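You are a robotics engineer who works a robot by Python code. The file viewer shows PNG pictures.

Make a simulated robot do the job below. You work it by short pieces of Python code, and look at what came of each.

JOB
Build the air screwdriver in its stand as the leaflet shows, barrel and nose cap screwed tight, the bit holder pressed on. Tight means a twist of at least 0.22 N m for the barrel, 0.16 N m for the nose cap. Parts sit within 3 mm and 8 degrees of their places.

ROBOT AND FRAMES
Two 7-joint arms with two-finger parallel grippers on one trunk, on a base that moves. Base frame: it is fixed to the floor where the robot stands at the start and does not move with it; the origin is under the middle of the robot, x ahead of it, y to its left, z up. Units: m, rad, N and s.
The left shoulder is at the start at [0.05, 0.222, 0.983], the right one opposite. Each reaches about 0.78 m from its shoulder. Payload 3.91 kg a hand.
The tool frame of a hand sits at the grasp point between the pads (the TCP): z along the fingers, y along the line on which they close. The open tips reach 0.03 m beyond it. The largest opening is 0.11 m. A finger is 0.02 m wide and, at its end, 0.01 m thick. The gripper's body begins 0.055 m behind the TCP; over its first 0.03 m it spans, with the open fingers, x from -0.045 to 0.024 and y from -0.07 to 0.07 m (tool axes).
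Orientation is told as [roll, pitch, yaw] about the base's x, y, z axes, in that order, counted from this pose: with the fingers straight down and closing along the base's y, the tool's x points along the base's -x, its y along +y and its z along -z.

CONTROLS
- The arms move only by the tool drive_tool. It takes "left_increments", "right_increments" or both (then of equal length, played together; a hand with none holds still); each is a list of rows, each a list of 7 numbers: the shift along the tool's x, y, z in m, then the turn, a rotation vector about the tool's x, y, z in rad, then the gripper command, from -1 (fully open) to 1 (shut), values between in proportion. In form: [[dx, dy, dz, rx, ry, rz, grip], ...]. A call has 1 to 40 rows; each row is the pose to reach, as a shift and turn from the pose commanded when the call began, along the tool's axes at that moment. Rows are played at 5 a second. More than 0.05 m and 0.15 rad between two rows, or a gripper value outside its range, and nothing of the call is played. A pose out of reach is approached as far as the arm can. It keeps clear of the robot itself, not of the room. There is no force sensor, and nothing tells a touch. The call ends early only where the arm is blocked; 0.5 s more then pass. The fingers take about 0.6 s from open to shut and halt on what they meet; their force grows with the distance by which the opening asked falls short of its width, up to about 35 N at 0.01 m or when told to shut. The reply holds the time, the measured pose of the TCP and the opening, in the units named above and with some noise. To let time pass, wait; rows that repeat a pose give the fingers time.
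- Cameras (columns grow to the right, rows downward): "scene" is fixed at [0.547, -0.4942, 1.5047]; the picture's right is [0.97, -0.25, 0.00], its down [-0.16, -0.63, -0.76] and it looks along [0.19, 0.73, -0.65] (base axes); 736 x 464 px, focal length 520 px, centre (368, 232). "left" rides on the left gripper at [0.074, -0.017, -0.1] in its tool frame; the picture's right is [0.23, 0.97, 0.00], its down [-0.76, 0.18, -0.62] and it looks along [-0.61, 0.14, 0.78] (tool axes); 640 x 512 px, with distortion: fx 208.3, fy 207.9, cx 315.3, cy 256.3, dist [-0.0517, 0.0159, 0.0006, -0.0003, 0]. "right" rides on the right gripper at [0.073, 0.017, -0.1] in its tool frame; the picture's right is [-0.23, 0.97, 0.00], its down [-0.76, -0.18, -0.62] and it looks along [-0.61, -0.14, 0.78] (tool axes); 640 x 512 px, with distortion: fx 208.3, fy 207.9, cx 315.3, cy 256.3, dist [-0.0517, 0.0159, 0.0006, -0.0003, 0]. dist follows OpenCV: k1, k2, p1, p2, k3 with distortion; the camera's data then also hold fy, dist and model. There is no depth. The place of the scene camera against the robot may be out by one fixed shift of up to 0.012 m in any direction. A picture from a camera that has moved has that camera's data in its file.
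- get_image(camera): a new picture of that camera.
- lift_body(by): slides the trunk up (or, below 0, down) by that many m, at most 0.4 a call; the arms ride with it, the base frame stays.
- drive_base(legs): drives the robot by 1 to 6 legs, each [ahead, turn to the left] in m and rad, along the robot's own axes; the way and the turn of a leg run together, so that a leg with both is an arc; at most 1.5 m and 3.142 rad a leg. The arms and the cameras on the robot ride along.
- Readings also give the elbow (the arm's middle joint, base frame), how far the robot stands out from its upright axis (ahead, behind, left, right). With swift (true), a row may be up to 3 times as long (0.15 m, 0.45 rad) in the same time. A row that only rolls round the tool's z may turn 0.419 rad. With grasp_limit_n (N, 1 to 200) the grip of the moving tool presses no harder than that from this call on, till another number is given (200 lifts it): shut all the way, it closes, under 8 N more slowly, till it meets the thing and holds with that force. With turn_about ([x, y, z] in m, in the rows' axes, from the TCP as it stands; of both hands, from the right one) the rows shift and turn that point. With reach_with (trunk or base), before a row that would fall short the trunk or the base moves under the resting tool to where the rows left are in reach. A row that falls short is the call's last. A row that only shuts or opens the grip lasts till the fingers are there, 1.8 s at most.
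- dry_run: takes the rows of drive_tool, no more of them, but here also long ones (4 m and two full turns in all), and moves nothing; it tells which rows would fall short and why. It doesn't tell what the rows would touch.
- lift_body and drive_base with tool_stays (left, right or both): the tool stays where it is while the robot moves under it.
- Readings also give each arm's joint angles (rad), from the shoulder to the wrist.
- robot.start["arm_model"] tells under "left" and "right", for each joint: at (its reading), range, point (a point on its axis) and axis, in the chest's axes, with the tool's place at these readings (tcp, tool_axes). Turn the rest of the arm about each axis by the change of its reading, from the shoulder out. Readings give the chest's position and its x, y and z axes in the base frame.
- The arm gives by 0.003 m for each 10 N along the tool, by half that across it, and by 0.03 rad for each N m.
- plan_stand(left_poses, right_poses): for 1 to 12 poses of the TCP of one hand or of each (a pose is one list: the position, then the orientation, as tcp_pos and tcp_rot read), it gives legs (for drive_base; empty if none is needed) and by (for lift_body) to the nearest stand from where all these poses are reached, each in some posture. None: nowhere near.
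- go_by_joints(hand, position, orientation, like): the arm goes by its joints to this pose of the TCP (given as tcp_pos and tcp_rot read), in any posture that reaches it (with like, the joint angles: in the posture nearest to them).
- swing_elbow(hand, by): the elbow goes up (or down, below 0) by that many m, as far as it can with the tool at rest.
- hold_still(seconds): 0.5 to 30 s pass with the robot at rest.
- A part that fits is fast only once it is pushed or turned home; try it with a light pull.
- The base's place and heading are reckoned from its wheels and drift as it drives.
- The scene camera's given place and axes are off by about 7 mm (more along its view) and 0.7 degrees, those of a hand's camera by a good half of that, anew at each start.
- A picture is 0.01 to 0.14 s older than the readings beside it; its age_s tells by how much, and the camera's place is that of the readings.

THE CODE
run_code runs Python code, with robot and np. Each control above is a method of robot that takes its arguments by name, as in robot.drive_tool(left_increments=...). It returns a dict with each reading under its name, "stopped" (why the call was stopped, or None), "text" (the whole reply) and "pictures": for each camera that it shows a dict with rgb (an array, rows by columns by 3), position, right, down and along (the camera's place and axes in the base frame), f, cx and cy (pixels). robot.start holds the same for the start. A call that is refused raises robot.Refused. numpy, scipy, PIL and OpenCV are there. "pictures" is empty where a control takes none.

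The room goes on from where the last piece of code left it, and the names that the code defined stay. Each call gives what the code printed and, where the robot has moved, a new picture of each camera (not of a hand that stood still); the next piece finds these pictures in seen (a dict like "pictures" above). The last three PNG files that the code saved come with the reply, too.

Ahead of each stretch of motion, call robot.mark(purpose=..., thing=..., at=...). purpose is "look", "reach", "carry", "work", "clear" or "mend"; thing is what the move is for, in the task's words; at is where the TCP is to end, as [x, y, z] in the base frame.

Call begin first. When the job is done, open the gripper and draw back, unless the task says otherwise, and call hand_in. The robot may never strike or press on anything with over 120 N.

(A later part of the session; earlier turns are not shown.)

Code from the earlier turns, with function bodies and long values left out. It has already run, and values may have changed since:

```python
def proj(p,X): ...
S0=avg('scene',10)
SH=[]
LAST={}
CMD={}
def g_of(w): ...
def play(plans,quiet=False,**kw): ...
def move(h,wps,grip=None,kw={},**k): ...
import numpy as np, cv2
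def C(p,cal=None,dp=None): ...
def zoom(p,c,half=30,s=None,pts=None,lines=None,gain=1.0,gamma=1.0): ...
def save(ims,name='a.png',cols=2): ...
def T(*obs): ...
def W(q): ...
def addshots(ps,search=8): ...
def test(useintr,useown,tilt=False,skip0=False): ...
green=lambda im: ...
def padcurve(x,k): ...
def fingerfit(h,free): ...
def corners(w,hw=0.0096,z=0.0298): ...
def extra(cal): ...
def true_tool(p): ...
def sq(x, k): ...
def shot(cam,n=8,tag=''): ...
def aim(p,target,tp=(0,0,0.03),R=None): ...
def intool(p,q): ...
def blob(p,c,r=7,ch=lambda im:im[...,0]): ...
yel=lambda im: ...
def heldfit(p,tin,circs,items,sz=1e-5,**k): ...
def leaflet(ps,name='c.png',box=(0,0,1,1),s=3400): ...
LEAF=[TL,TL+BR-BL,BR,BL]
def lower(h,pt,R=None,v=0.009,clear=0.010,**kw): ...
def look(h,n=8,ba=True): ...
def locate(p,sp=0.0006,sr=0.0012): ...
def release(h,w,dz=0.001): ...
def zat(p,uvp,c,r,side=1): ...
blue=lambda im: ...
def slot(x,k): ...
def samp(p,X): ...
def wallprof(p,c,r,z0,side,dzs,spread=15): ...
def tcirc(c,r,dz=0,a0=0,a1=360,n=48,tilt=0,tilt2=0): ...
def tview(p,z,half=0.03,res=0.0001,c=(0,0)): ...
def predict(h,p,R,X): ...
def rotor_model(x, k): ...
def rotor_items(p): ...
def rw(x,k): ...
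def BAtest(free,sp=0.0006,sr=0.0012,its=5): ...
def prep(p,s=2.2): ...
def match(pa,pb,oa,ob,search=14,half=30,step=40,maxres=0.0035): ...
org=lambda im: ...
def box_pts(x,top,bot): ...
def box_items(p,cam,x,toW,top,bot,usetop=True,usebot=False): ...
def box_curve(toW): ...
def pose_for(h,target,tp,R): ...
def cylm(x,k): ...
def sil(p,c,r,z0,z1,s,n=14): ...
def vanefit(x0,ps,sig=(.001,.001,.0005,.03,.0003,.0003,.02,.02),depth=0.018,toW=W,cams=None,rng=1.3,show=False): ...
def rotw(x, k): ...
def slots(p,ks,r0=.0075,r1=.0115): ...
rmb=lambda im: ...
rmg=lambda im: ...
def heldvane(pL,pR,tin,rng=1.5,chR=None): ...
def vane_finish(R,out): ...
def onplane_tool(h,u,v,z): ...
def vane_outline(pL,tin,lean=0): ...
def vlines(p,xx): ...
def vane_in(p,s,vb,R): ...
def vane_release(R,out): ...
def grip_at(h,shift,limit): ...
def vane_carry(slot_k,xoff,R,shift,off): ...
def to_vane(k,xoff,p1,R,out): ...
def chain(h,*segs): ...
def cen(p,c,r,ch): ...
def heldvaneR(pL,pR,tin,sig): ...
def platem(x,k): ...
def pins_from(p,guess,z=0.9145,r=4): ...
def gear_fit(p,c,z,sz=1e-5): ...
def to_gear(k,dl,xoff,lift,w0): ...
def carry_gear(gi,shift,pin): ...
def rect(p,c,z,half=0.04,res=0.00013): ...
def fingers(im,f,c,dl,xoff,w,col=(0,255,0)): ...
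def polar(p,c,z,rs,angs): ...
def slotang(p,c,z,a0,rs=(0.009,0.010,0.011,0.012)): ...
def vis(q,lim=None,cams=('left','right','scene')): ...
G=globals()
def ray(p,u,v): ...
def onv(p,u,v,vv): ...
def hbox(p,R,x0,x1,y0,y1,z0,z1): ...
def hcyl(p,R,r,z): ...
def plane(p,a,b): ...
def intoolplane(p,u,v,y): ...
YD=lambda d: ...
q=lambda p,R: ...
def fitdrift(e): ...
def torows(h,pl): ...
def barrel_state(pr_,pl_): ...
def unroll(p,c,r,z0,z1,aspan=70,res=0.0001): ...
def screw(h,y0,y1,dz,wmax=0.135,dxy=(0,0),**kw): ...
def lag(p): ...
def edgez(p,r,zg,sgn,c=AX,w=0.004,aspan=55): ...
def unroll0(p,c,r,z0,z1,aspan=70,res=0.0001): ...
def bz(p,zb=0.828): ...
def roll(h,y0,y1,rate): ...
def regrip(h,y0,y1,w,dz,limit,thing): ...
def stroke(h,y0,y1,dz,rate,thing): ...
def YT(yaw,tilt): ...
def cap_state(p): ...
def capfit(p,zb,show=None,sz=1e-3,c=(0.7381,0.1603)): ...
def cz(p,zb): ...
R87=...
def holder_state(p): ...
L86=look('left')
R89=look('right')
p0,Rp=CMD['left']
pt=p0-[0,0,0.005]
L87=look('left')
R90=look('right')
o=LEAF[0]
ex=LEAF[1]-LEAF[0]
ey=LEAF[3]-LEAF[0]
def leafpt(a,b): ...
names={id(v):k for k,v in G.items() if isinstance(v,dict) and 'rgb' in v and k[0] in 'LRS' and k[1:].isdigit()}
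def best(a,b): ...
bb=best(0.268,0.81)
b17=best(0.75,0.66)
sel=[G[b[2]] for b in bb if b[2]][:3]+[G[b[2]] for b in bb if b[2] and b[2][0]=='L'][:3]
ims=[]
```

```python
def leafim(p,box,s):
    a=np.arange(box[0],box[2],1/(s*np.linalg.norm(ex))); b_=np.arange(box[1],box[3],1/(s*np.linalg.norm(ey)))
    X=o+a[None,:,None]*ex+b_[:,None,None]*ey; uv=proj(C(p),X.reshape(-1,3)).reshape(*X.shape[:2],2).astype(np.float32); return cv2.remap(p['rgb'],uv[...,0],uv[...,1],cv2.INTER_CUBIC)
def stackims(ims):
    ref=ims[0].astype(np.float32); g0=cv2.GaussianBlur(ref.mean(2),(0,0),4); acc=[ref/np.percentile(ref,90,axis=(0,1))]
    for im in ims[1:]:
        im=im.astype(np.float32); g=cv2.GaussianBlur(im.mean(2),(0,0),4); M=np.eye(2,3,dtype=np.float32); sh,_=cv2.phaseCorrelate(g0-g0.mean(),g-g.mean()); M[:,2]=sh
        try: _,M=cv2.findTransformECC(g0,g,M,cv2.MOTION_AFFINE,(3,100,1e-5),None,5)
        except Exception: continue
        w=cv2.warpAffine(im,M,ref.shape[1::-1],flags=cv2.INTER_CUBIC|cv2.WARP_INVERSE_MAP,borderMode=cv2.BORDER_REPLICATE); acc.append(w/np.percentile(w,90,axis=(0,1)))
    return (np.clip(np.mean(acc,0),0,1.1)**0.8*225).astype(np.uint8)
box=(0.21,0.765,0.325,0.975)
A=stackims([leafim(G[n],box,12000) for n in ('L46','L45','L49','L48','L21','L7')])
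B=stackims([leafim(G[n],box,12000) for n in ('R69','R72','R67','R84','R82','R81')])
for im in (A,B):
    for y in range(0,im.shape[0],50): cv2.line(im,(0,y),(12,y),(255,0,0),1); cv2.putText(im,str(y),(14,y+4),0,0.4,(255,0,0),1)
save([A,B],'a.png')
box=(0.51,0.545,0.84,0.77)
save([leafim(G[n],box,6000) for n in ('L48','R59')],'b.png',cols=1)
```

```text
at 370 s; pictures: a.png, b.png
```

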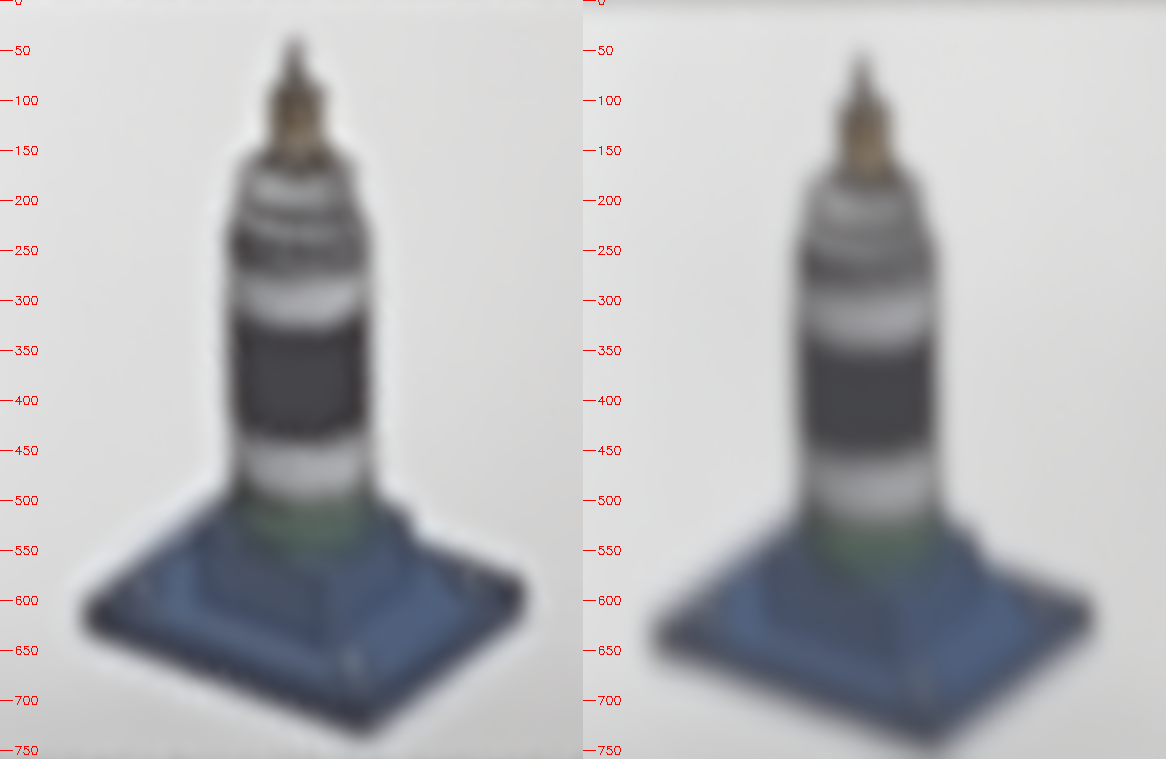

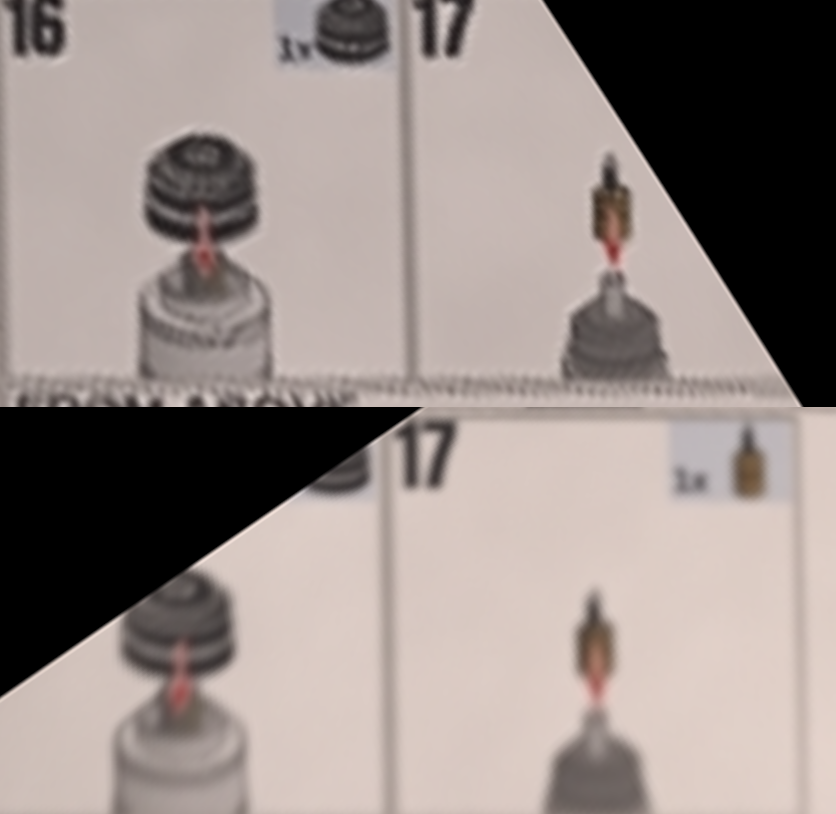

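```python
p0,Rp=CMD['left']; pt=p0+[0,0,0.0095]
robot.mark(purpose='work',thing='bit holder',at=pt.tolist())
move('left',[(pt,Rp)],vmax=0.002)
L88=look('left'); R91=look('right'); holder_state(L88)
def rz(p): return [round(edgez(p,r,z,s,c=np.array([0.7382,0.1605]),w=0.004,aspan=35),5) for r,z,s in ((0.0252,0.8485,1),(0.0252,0.898,-1),(0.0163,0.9505,-1))]
for p in (R87,R89,R90,R91): print(rz(p))
save([zoom(R90,(520,262),half=50,gamma=0.8),zoom(R91,(520,262),half=50,gamma=0.8),zoom(L87,(315,215),half=50,gamma=0.7),zoom(L88,(315,215),half=50,gamma=0.7)],'a.png')
```

```text
left t 371.1 tcp [0.6698 0.3529 0.9942] uv [0.7395 0.1624 0.9942] rpy [-0.001, 0.001, -0.087] w 0.0161 q [ 1.73  0.32 -1.47  1.89  1.76 -1.67  1.23] stopped None ('meas-cmd mm', array([ 0.8, -0.7, -1.1]))
left true [0.7382 0.1611 0.9945] [ 0.0006 -0.0008 -0.087 ] true-cmd [-0.7 -2.2 -0.8]
right true [ 0.6989 -0.0608  1.0009] [-0.0018  0.0036  0.6192] true-cmd [-1.1 -0.8  0.9]
holder bottom by hand [0.7381 0.1614 0.9578] | bit foot in tool [-0.4473  0.2509 12.5716]
[np.float64(0.84804), np.float64(0.89725), np.float64(0.94989)]
[np.float64(0.84806), np.float64(0.89733), np.float64(0.94991)]
[np.float64(0.84783), np.float64(0.89706), np.float64(0.94967)]
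[np.float64(0.84816), np.float64(0.89744), np.float64(0.94996)]
at 371 s; pictures: scene, a.png
```

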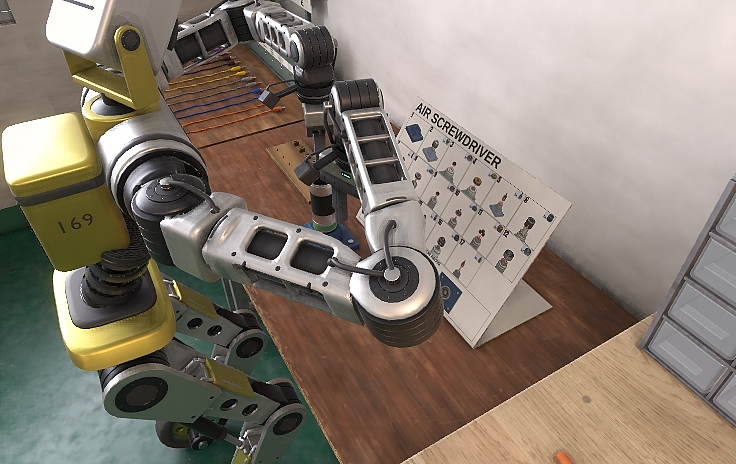

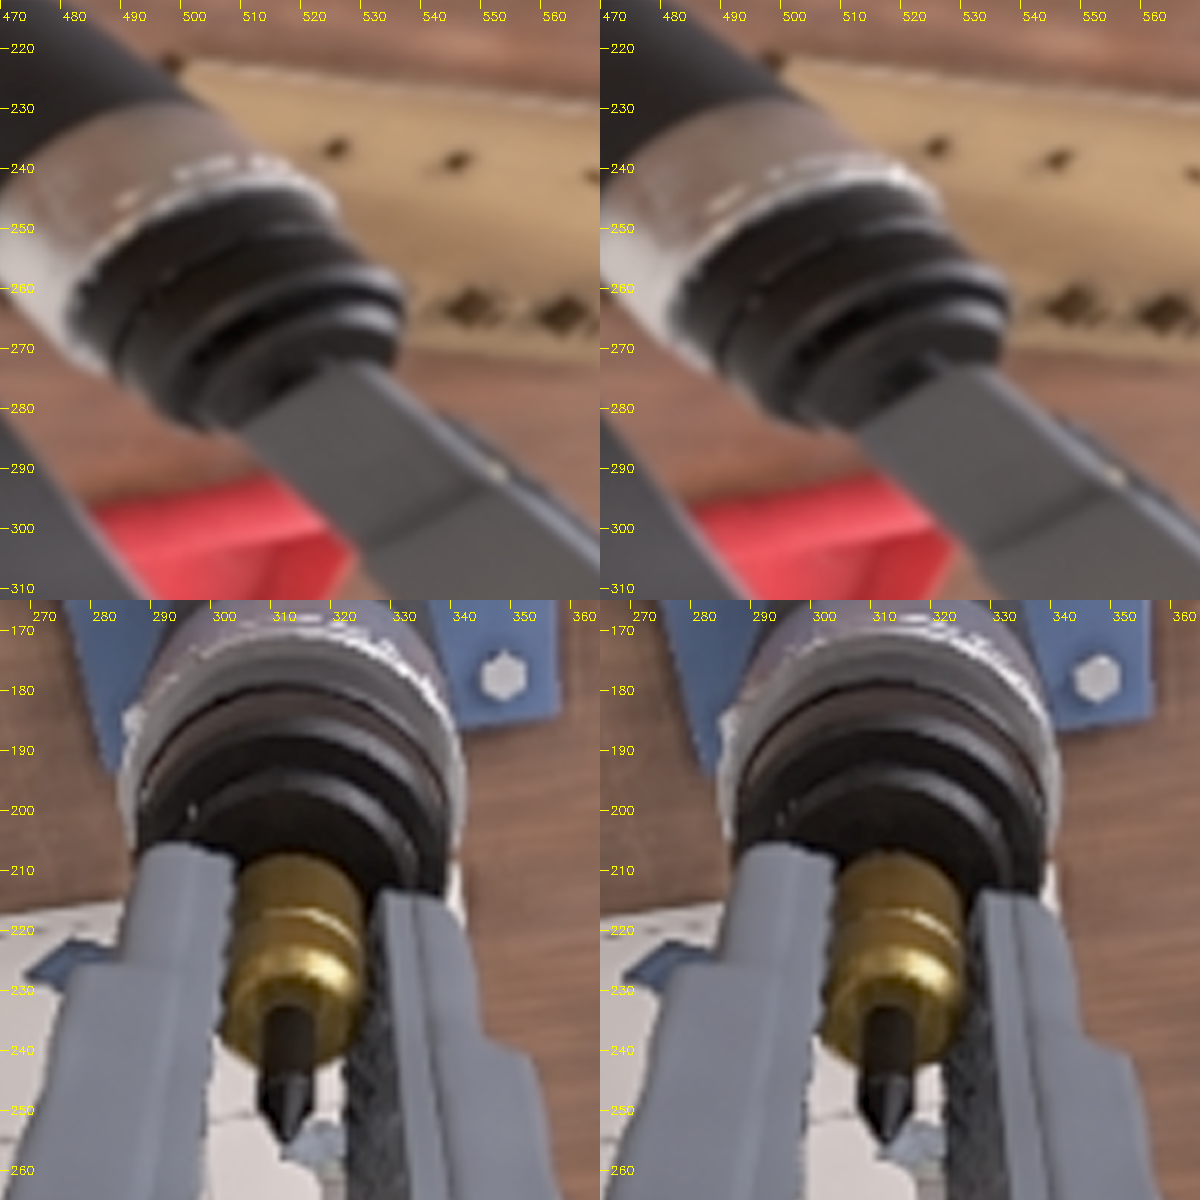

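```python
p0,Rp=CMD['left']; pt=p0+[0,0,0.003]
robot.mark(purpose='work',thing='bit holder',at=pt.tolist())
move('left',[(pt,Rp)],vmax=0.0012)
L89=look('left'); R92=look('right'); holder_state(L89)
for p in (R91,R92): print(rz(p))
save([zoom(R91,(520,262),half=50,gamma=0.8),zoom(R92,(520,262),half=50,gamma=0.8)],'a.png')
```

```text
left t 372.3 tcp [0.669  0.3515 0.9955] uv [0.7383 0.1612 0.9955] rpy [-0.001, 0.0, -0.087] w 0.0161 q [ 1.73  0.32 -1.47  1.89  1.76 -1.67  1.23] stopped None ('meas-cmd mm', array([-0. , -2.1, -2.8]))
left true [0.7383 0.1613 0.9957] [ 0.0003 -0.001  -0.0866] true-cmd [-0.6 -1.9 -2.6]
right true [ 0.699  -0.0608  1.0007] [-0.0016  0.0041  0.6192] true-cmd [-1.  -0.8  0.7]
holder bottom by hand [0.7381 0.1616 0.959 ] | bit foot in tool [-0.4649  0.2458 12.5717]
[np.float64(0.84816), np.float64(0.89744), np.float64(0.94996)]
[np.float64(0.84829), np.float64(0.89769), np.float64(0.95017)]
at 372 s; pictures: scene, a.png
```

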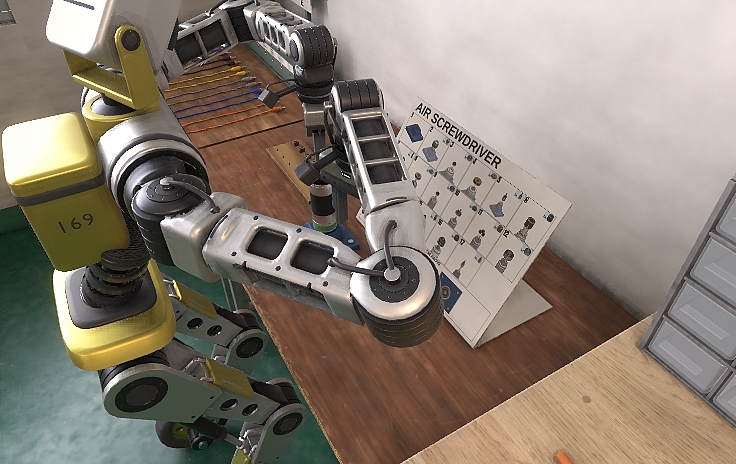

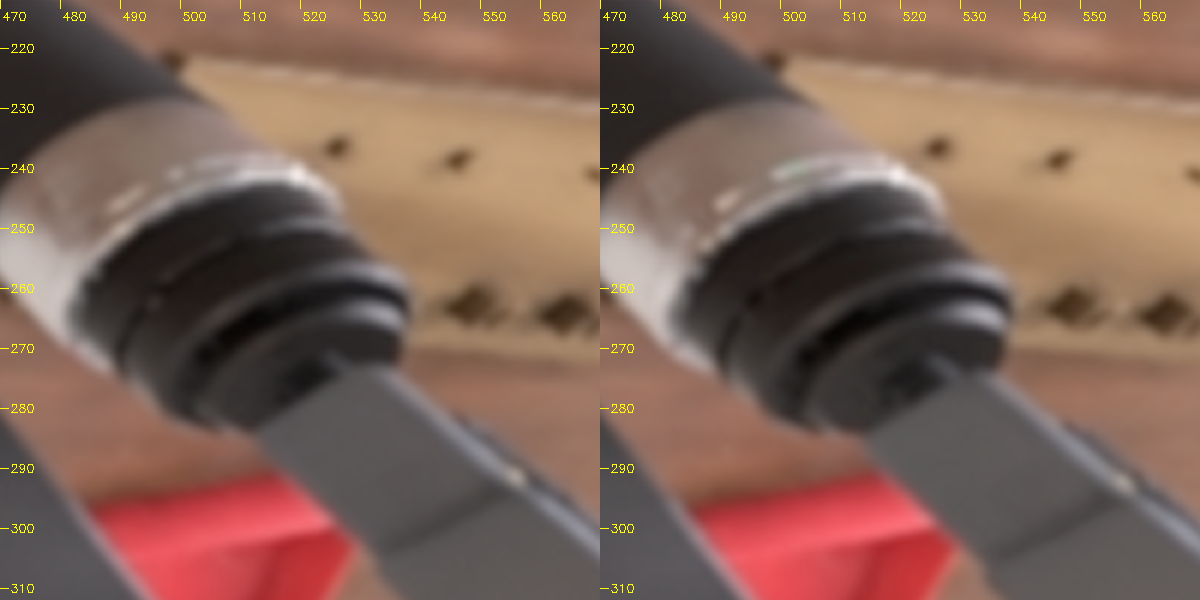

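```python
p0,Rp=CMD['left']; pt=p0-[0,0,0.012]
robot.mark(purpose='work',thing='bit holder',at=pt.tolist())
move('left',[(pt,Rp)],vmax=0.002)
L90=look('left'); R93=look('right'); holder_state(L90); print(rz(R93))
```

```text
left t 374.1 tcp [0.6686 0.3516 0.9928] uv [0.738  0.1614 0.9928] rpy [-0.001, -0.005, -0.086] w 0.0161 q [ 1.72  0.32 -1.47  1.9   1.75 -1.66  1.23] stopped None ('meas-cmd mm', array([-0.4, -2. ,  6.5]))
left true [0.7376 0.1604 0.9926] [-0.0006 -0.0066 -0.086 ] true-cmd [-1.3 -2.9  6.3]
right true [ 0.6983 -0.0608  1.0007] [-0.002   0.0031  0.6192] true-cmd [-1.7 -0.8  0.7]
holder bottom by hand [0.7376 0.1605 0.9559] | bit foot in tool [-0.4653  0.258  12.5752]
[np.float64(0.8478), np.float64(0.89701), np.float64(0.94964)]
at 374 s; pictures: scene, left
```

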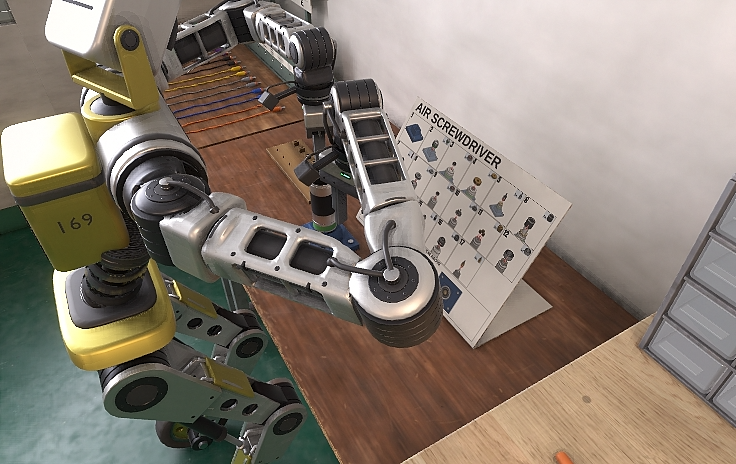

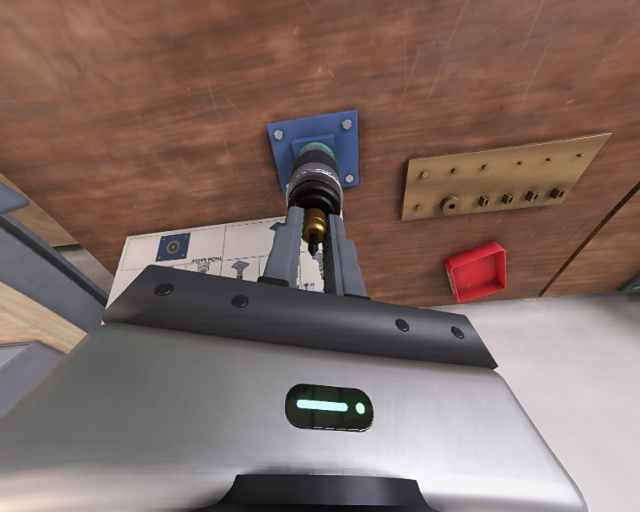

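```python
p0,Rp=CMD['left']; LE=W([0.715,0.385,1.04])
robot.mark(purpose='clear',thing='bit holder',at=LE.tolist())
p1=p0+[0,0,0.006]
play({'left':[(p0+[0,0,0.003],Rp,1.0),(p1,Rp,1.0),(p1,Rp,g_of(0.04))]},quiet=True)
play({'left':chain('left',dict(wps=[(p1+[0,0,0.048],Rp)],vmax=0.016,ease=False),dict(wps=[(p1+W([-0.003,0.035,0.058]),Rp),(LE,Rp)],vmax=0.03,grip=g_of(0.07)))})
L91=look('left'); R94=look('right'); S16=shot('scene',6)
save([zoom(L91,(135,225),half=85,s=4,gamma=0.8),zoom(R94,(500,255),half=85,s=4,gamma=0.8)],'a.png')
```

```text
left t 378.2 tcp [0.5873 0.5603 1.039 ] uv [0.715  0.3842 1.039 ] rpy [-0.005, -0.005, -0.08] w 0.0701 q [ 1.79  1.09 -1.34  2.19  1.91 -1.84  0.8 ] stopped None ('meas-cmd mm', array([ 0.2, -0.7, -1. ]))
left true [0.7144 0.3831 1.04  ] [-0.0053 -0.0058 -0.08  ] true-cmd [-0.6 -1.9  0. ]
right true [ 0.6986 -0.0607  1.0006] [-0.0017  0.0036  0.6191] true-cmd [-1.4 -0.7  0.6]
at 378 s; pictures: scene, left, a.png
```

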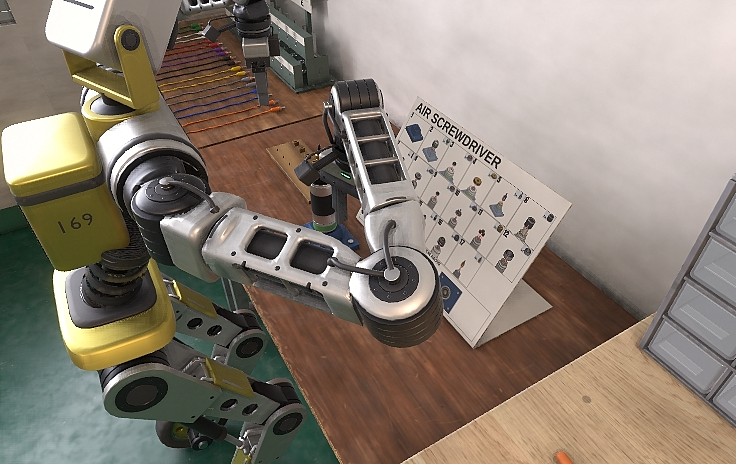

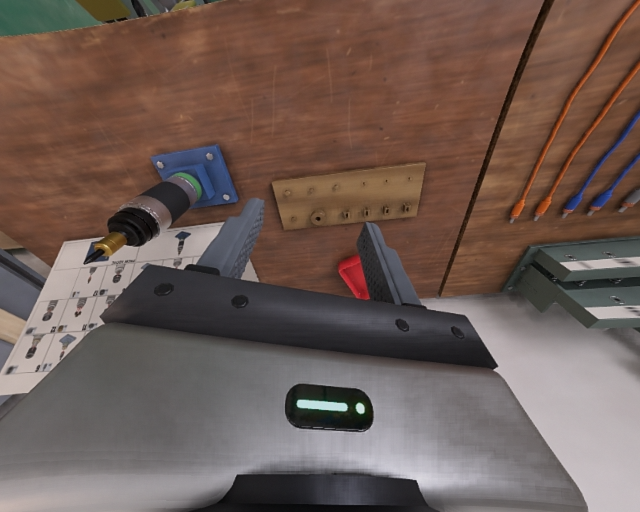

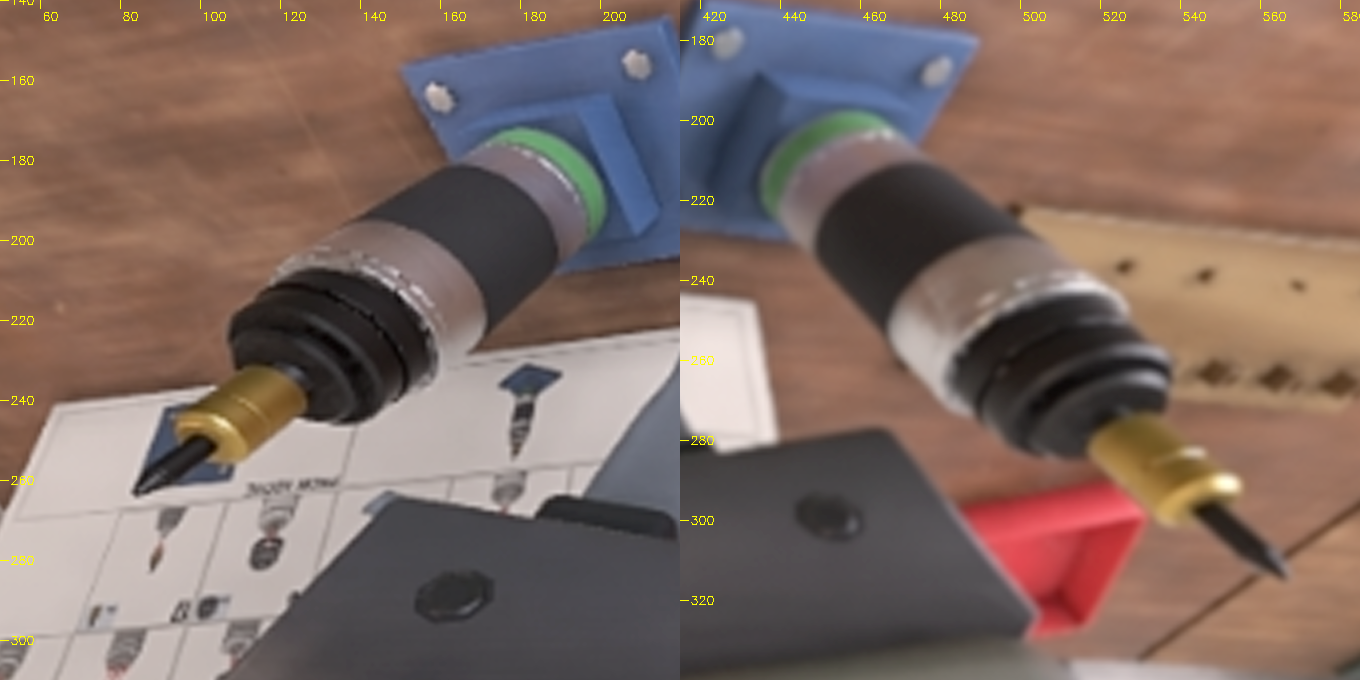

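```python
print('bit tip',T((L91,84,263.3),(R94,566,313.7)))
print('holder bottom',edgez(L91,0.0082,0.957,-1,c=np.array([0.7379,0.161]),w=0.004,aspan=40))
print('barrel',bz(L91,0.8252),rz(R94))
print({k:LAST[k] for k in ('left_grip_width','right_grip_width')})
save([S0['rgb'],S16['rgb']],'a.png')
```

```text
bit tip (array([0.7373, 0.1605, 1.0007]), [0.0004, 0.0004])
holder bottom 0.956216345102411
barrel (np.float64(0.82477), np.float64(0.82528)) [np.float64(0.84795), np.float64(0.89723), np.float64(0.9498)]
{'left_grip_width': 0.0701, 'right_grip_width': 0.0604}
at 378 s; pictures: a.png
```

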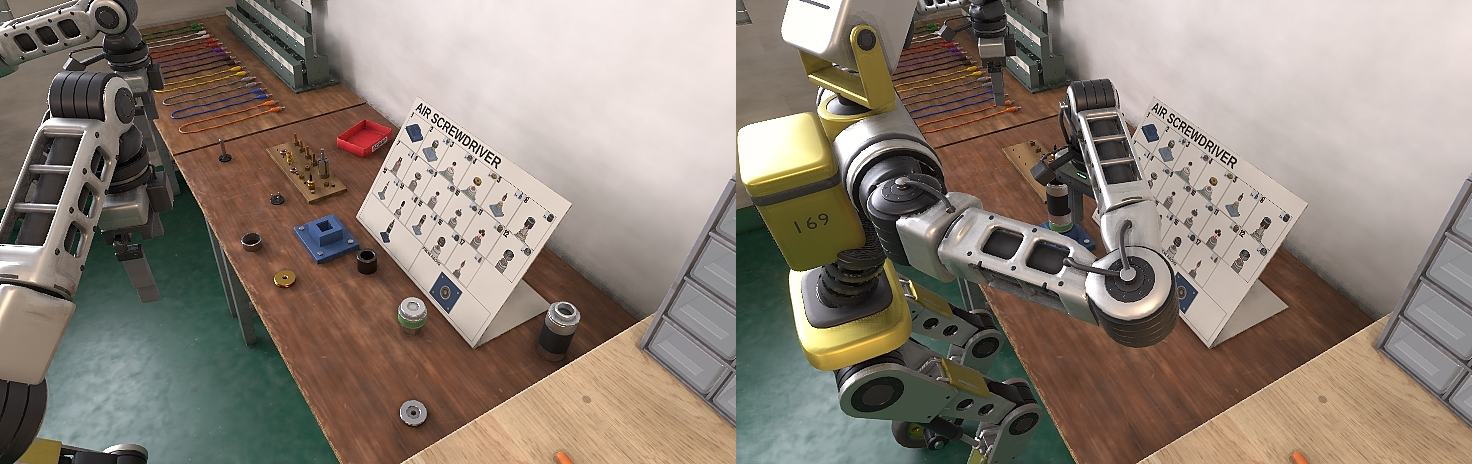

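Request:
hand_in()

```text
Handed in.
```

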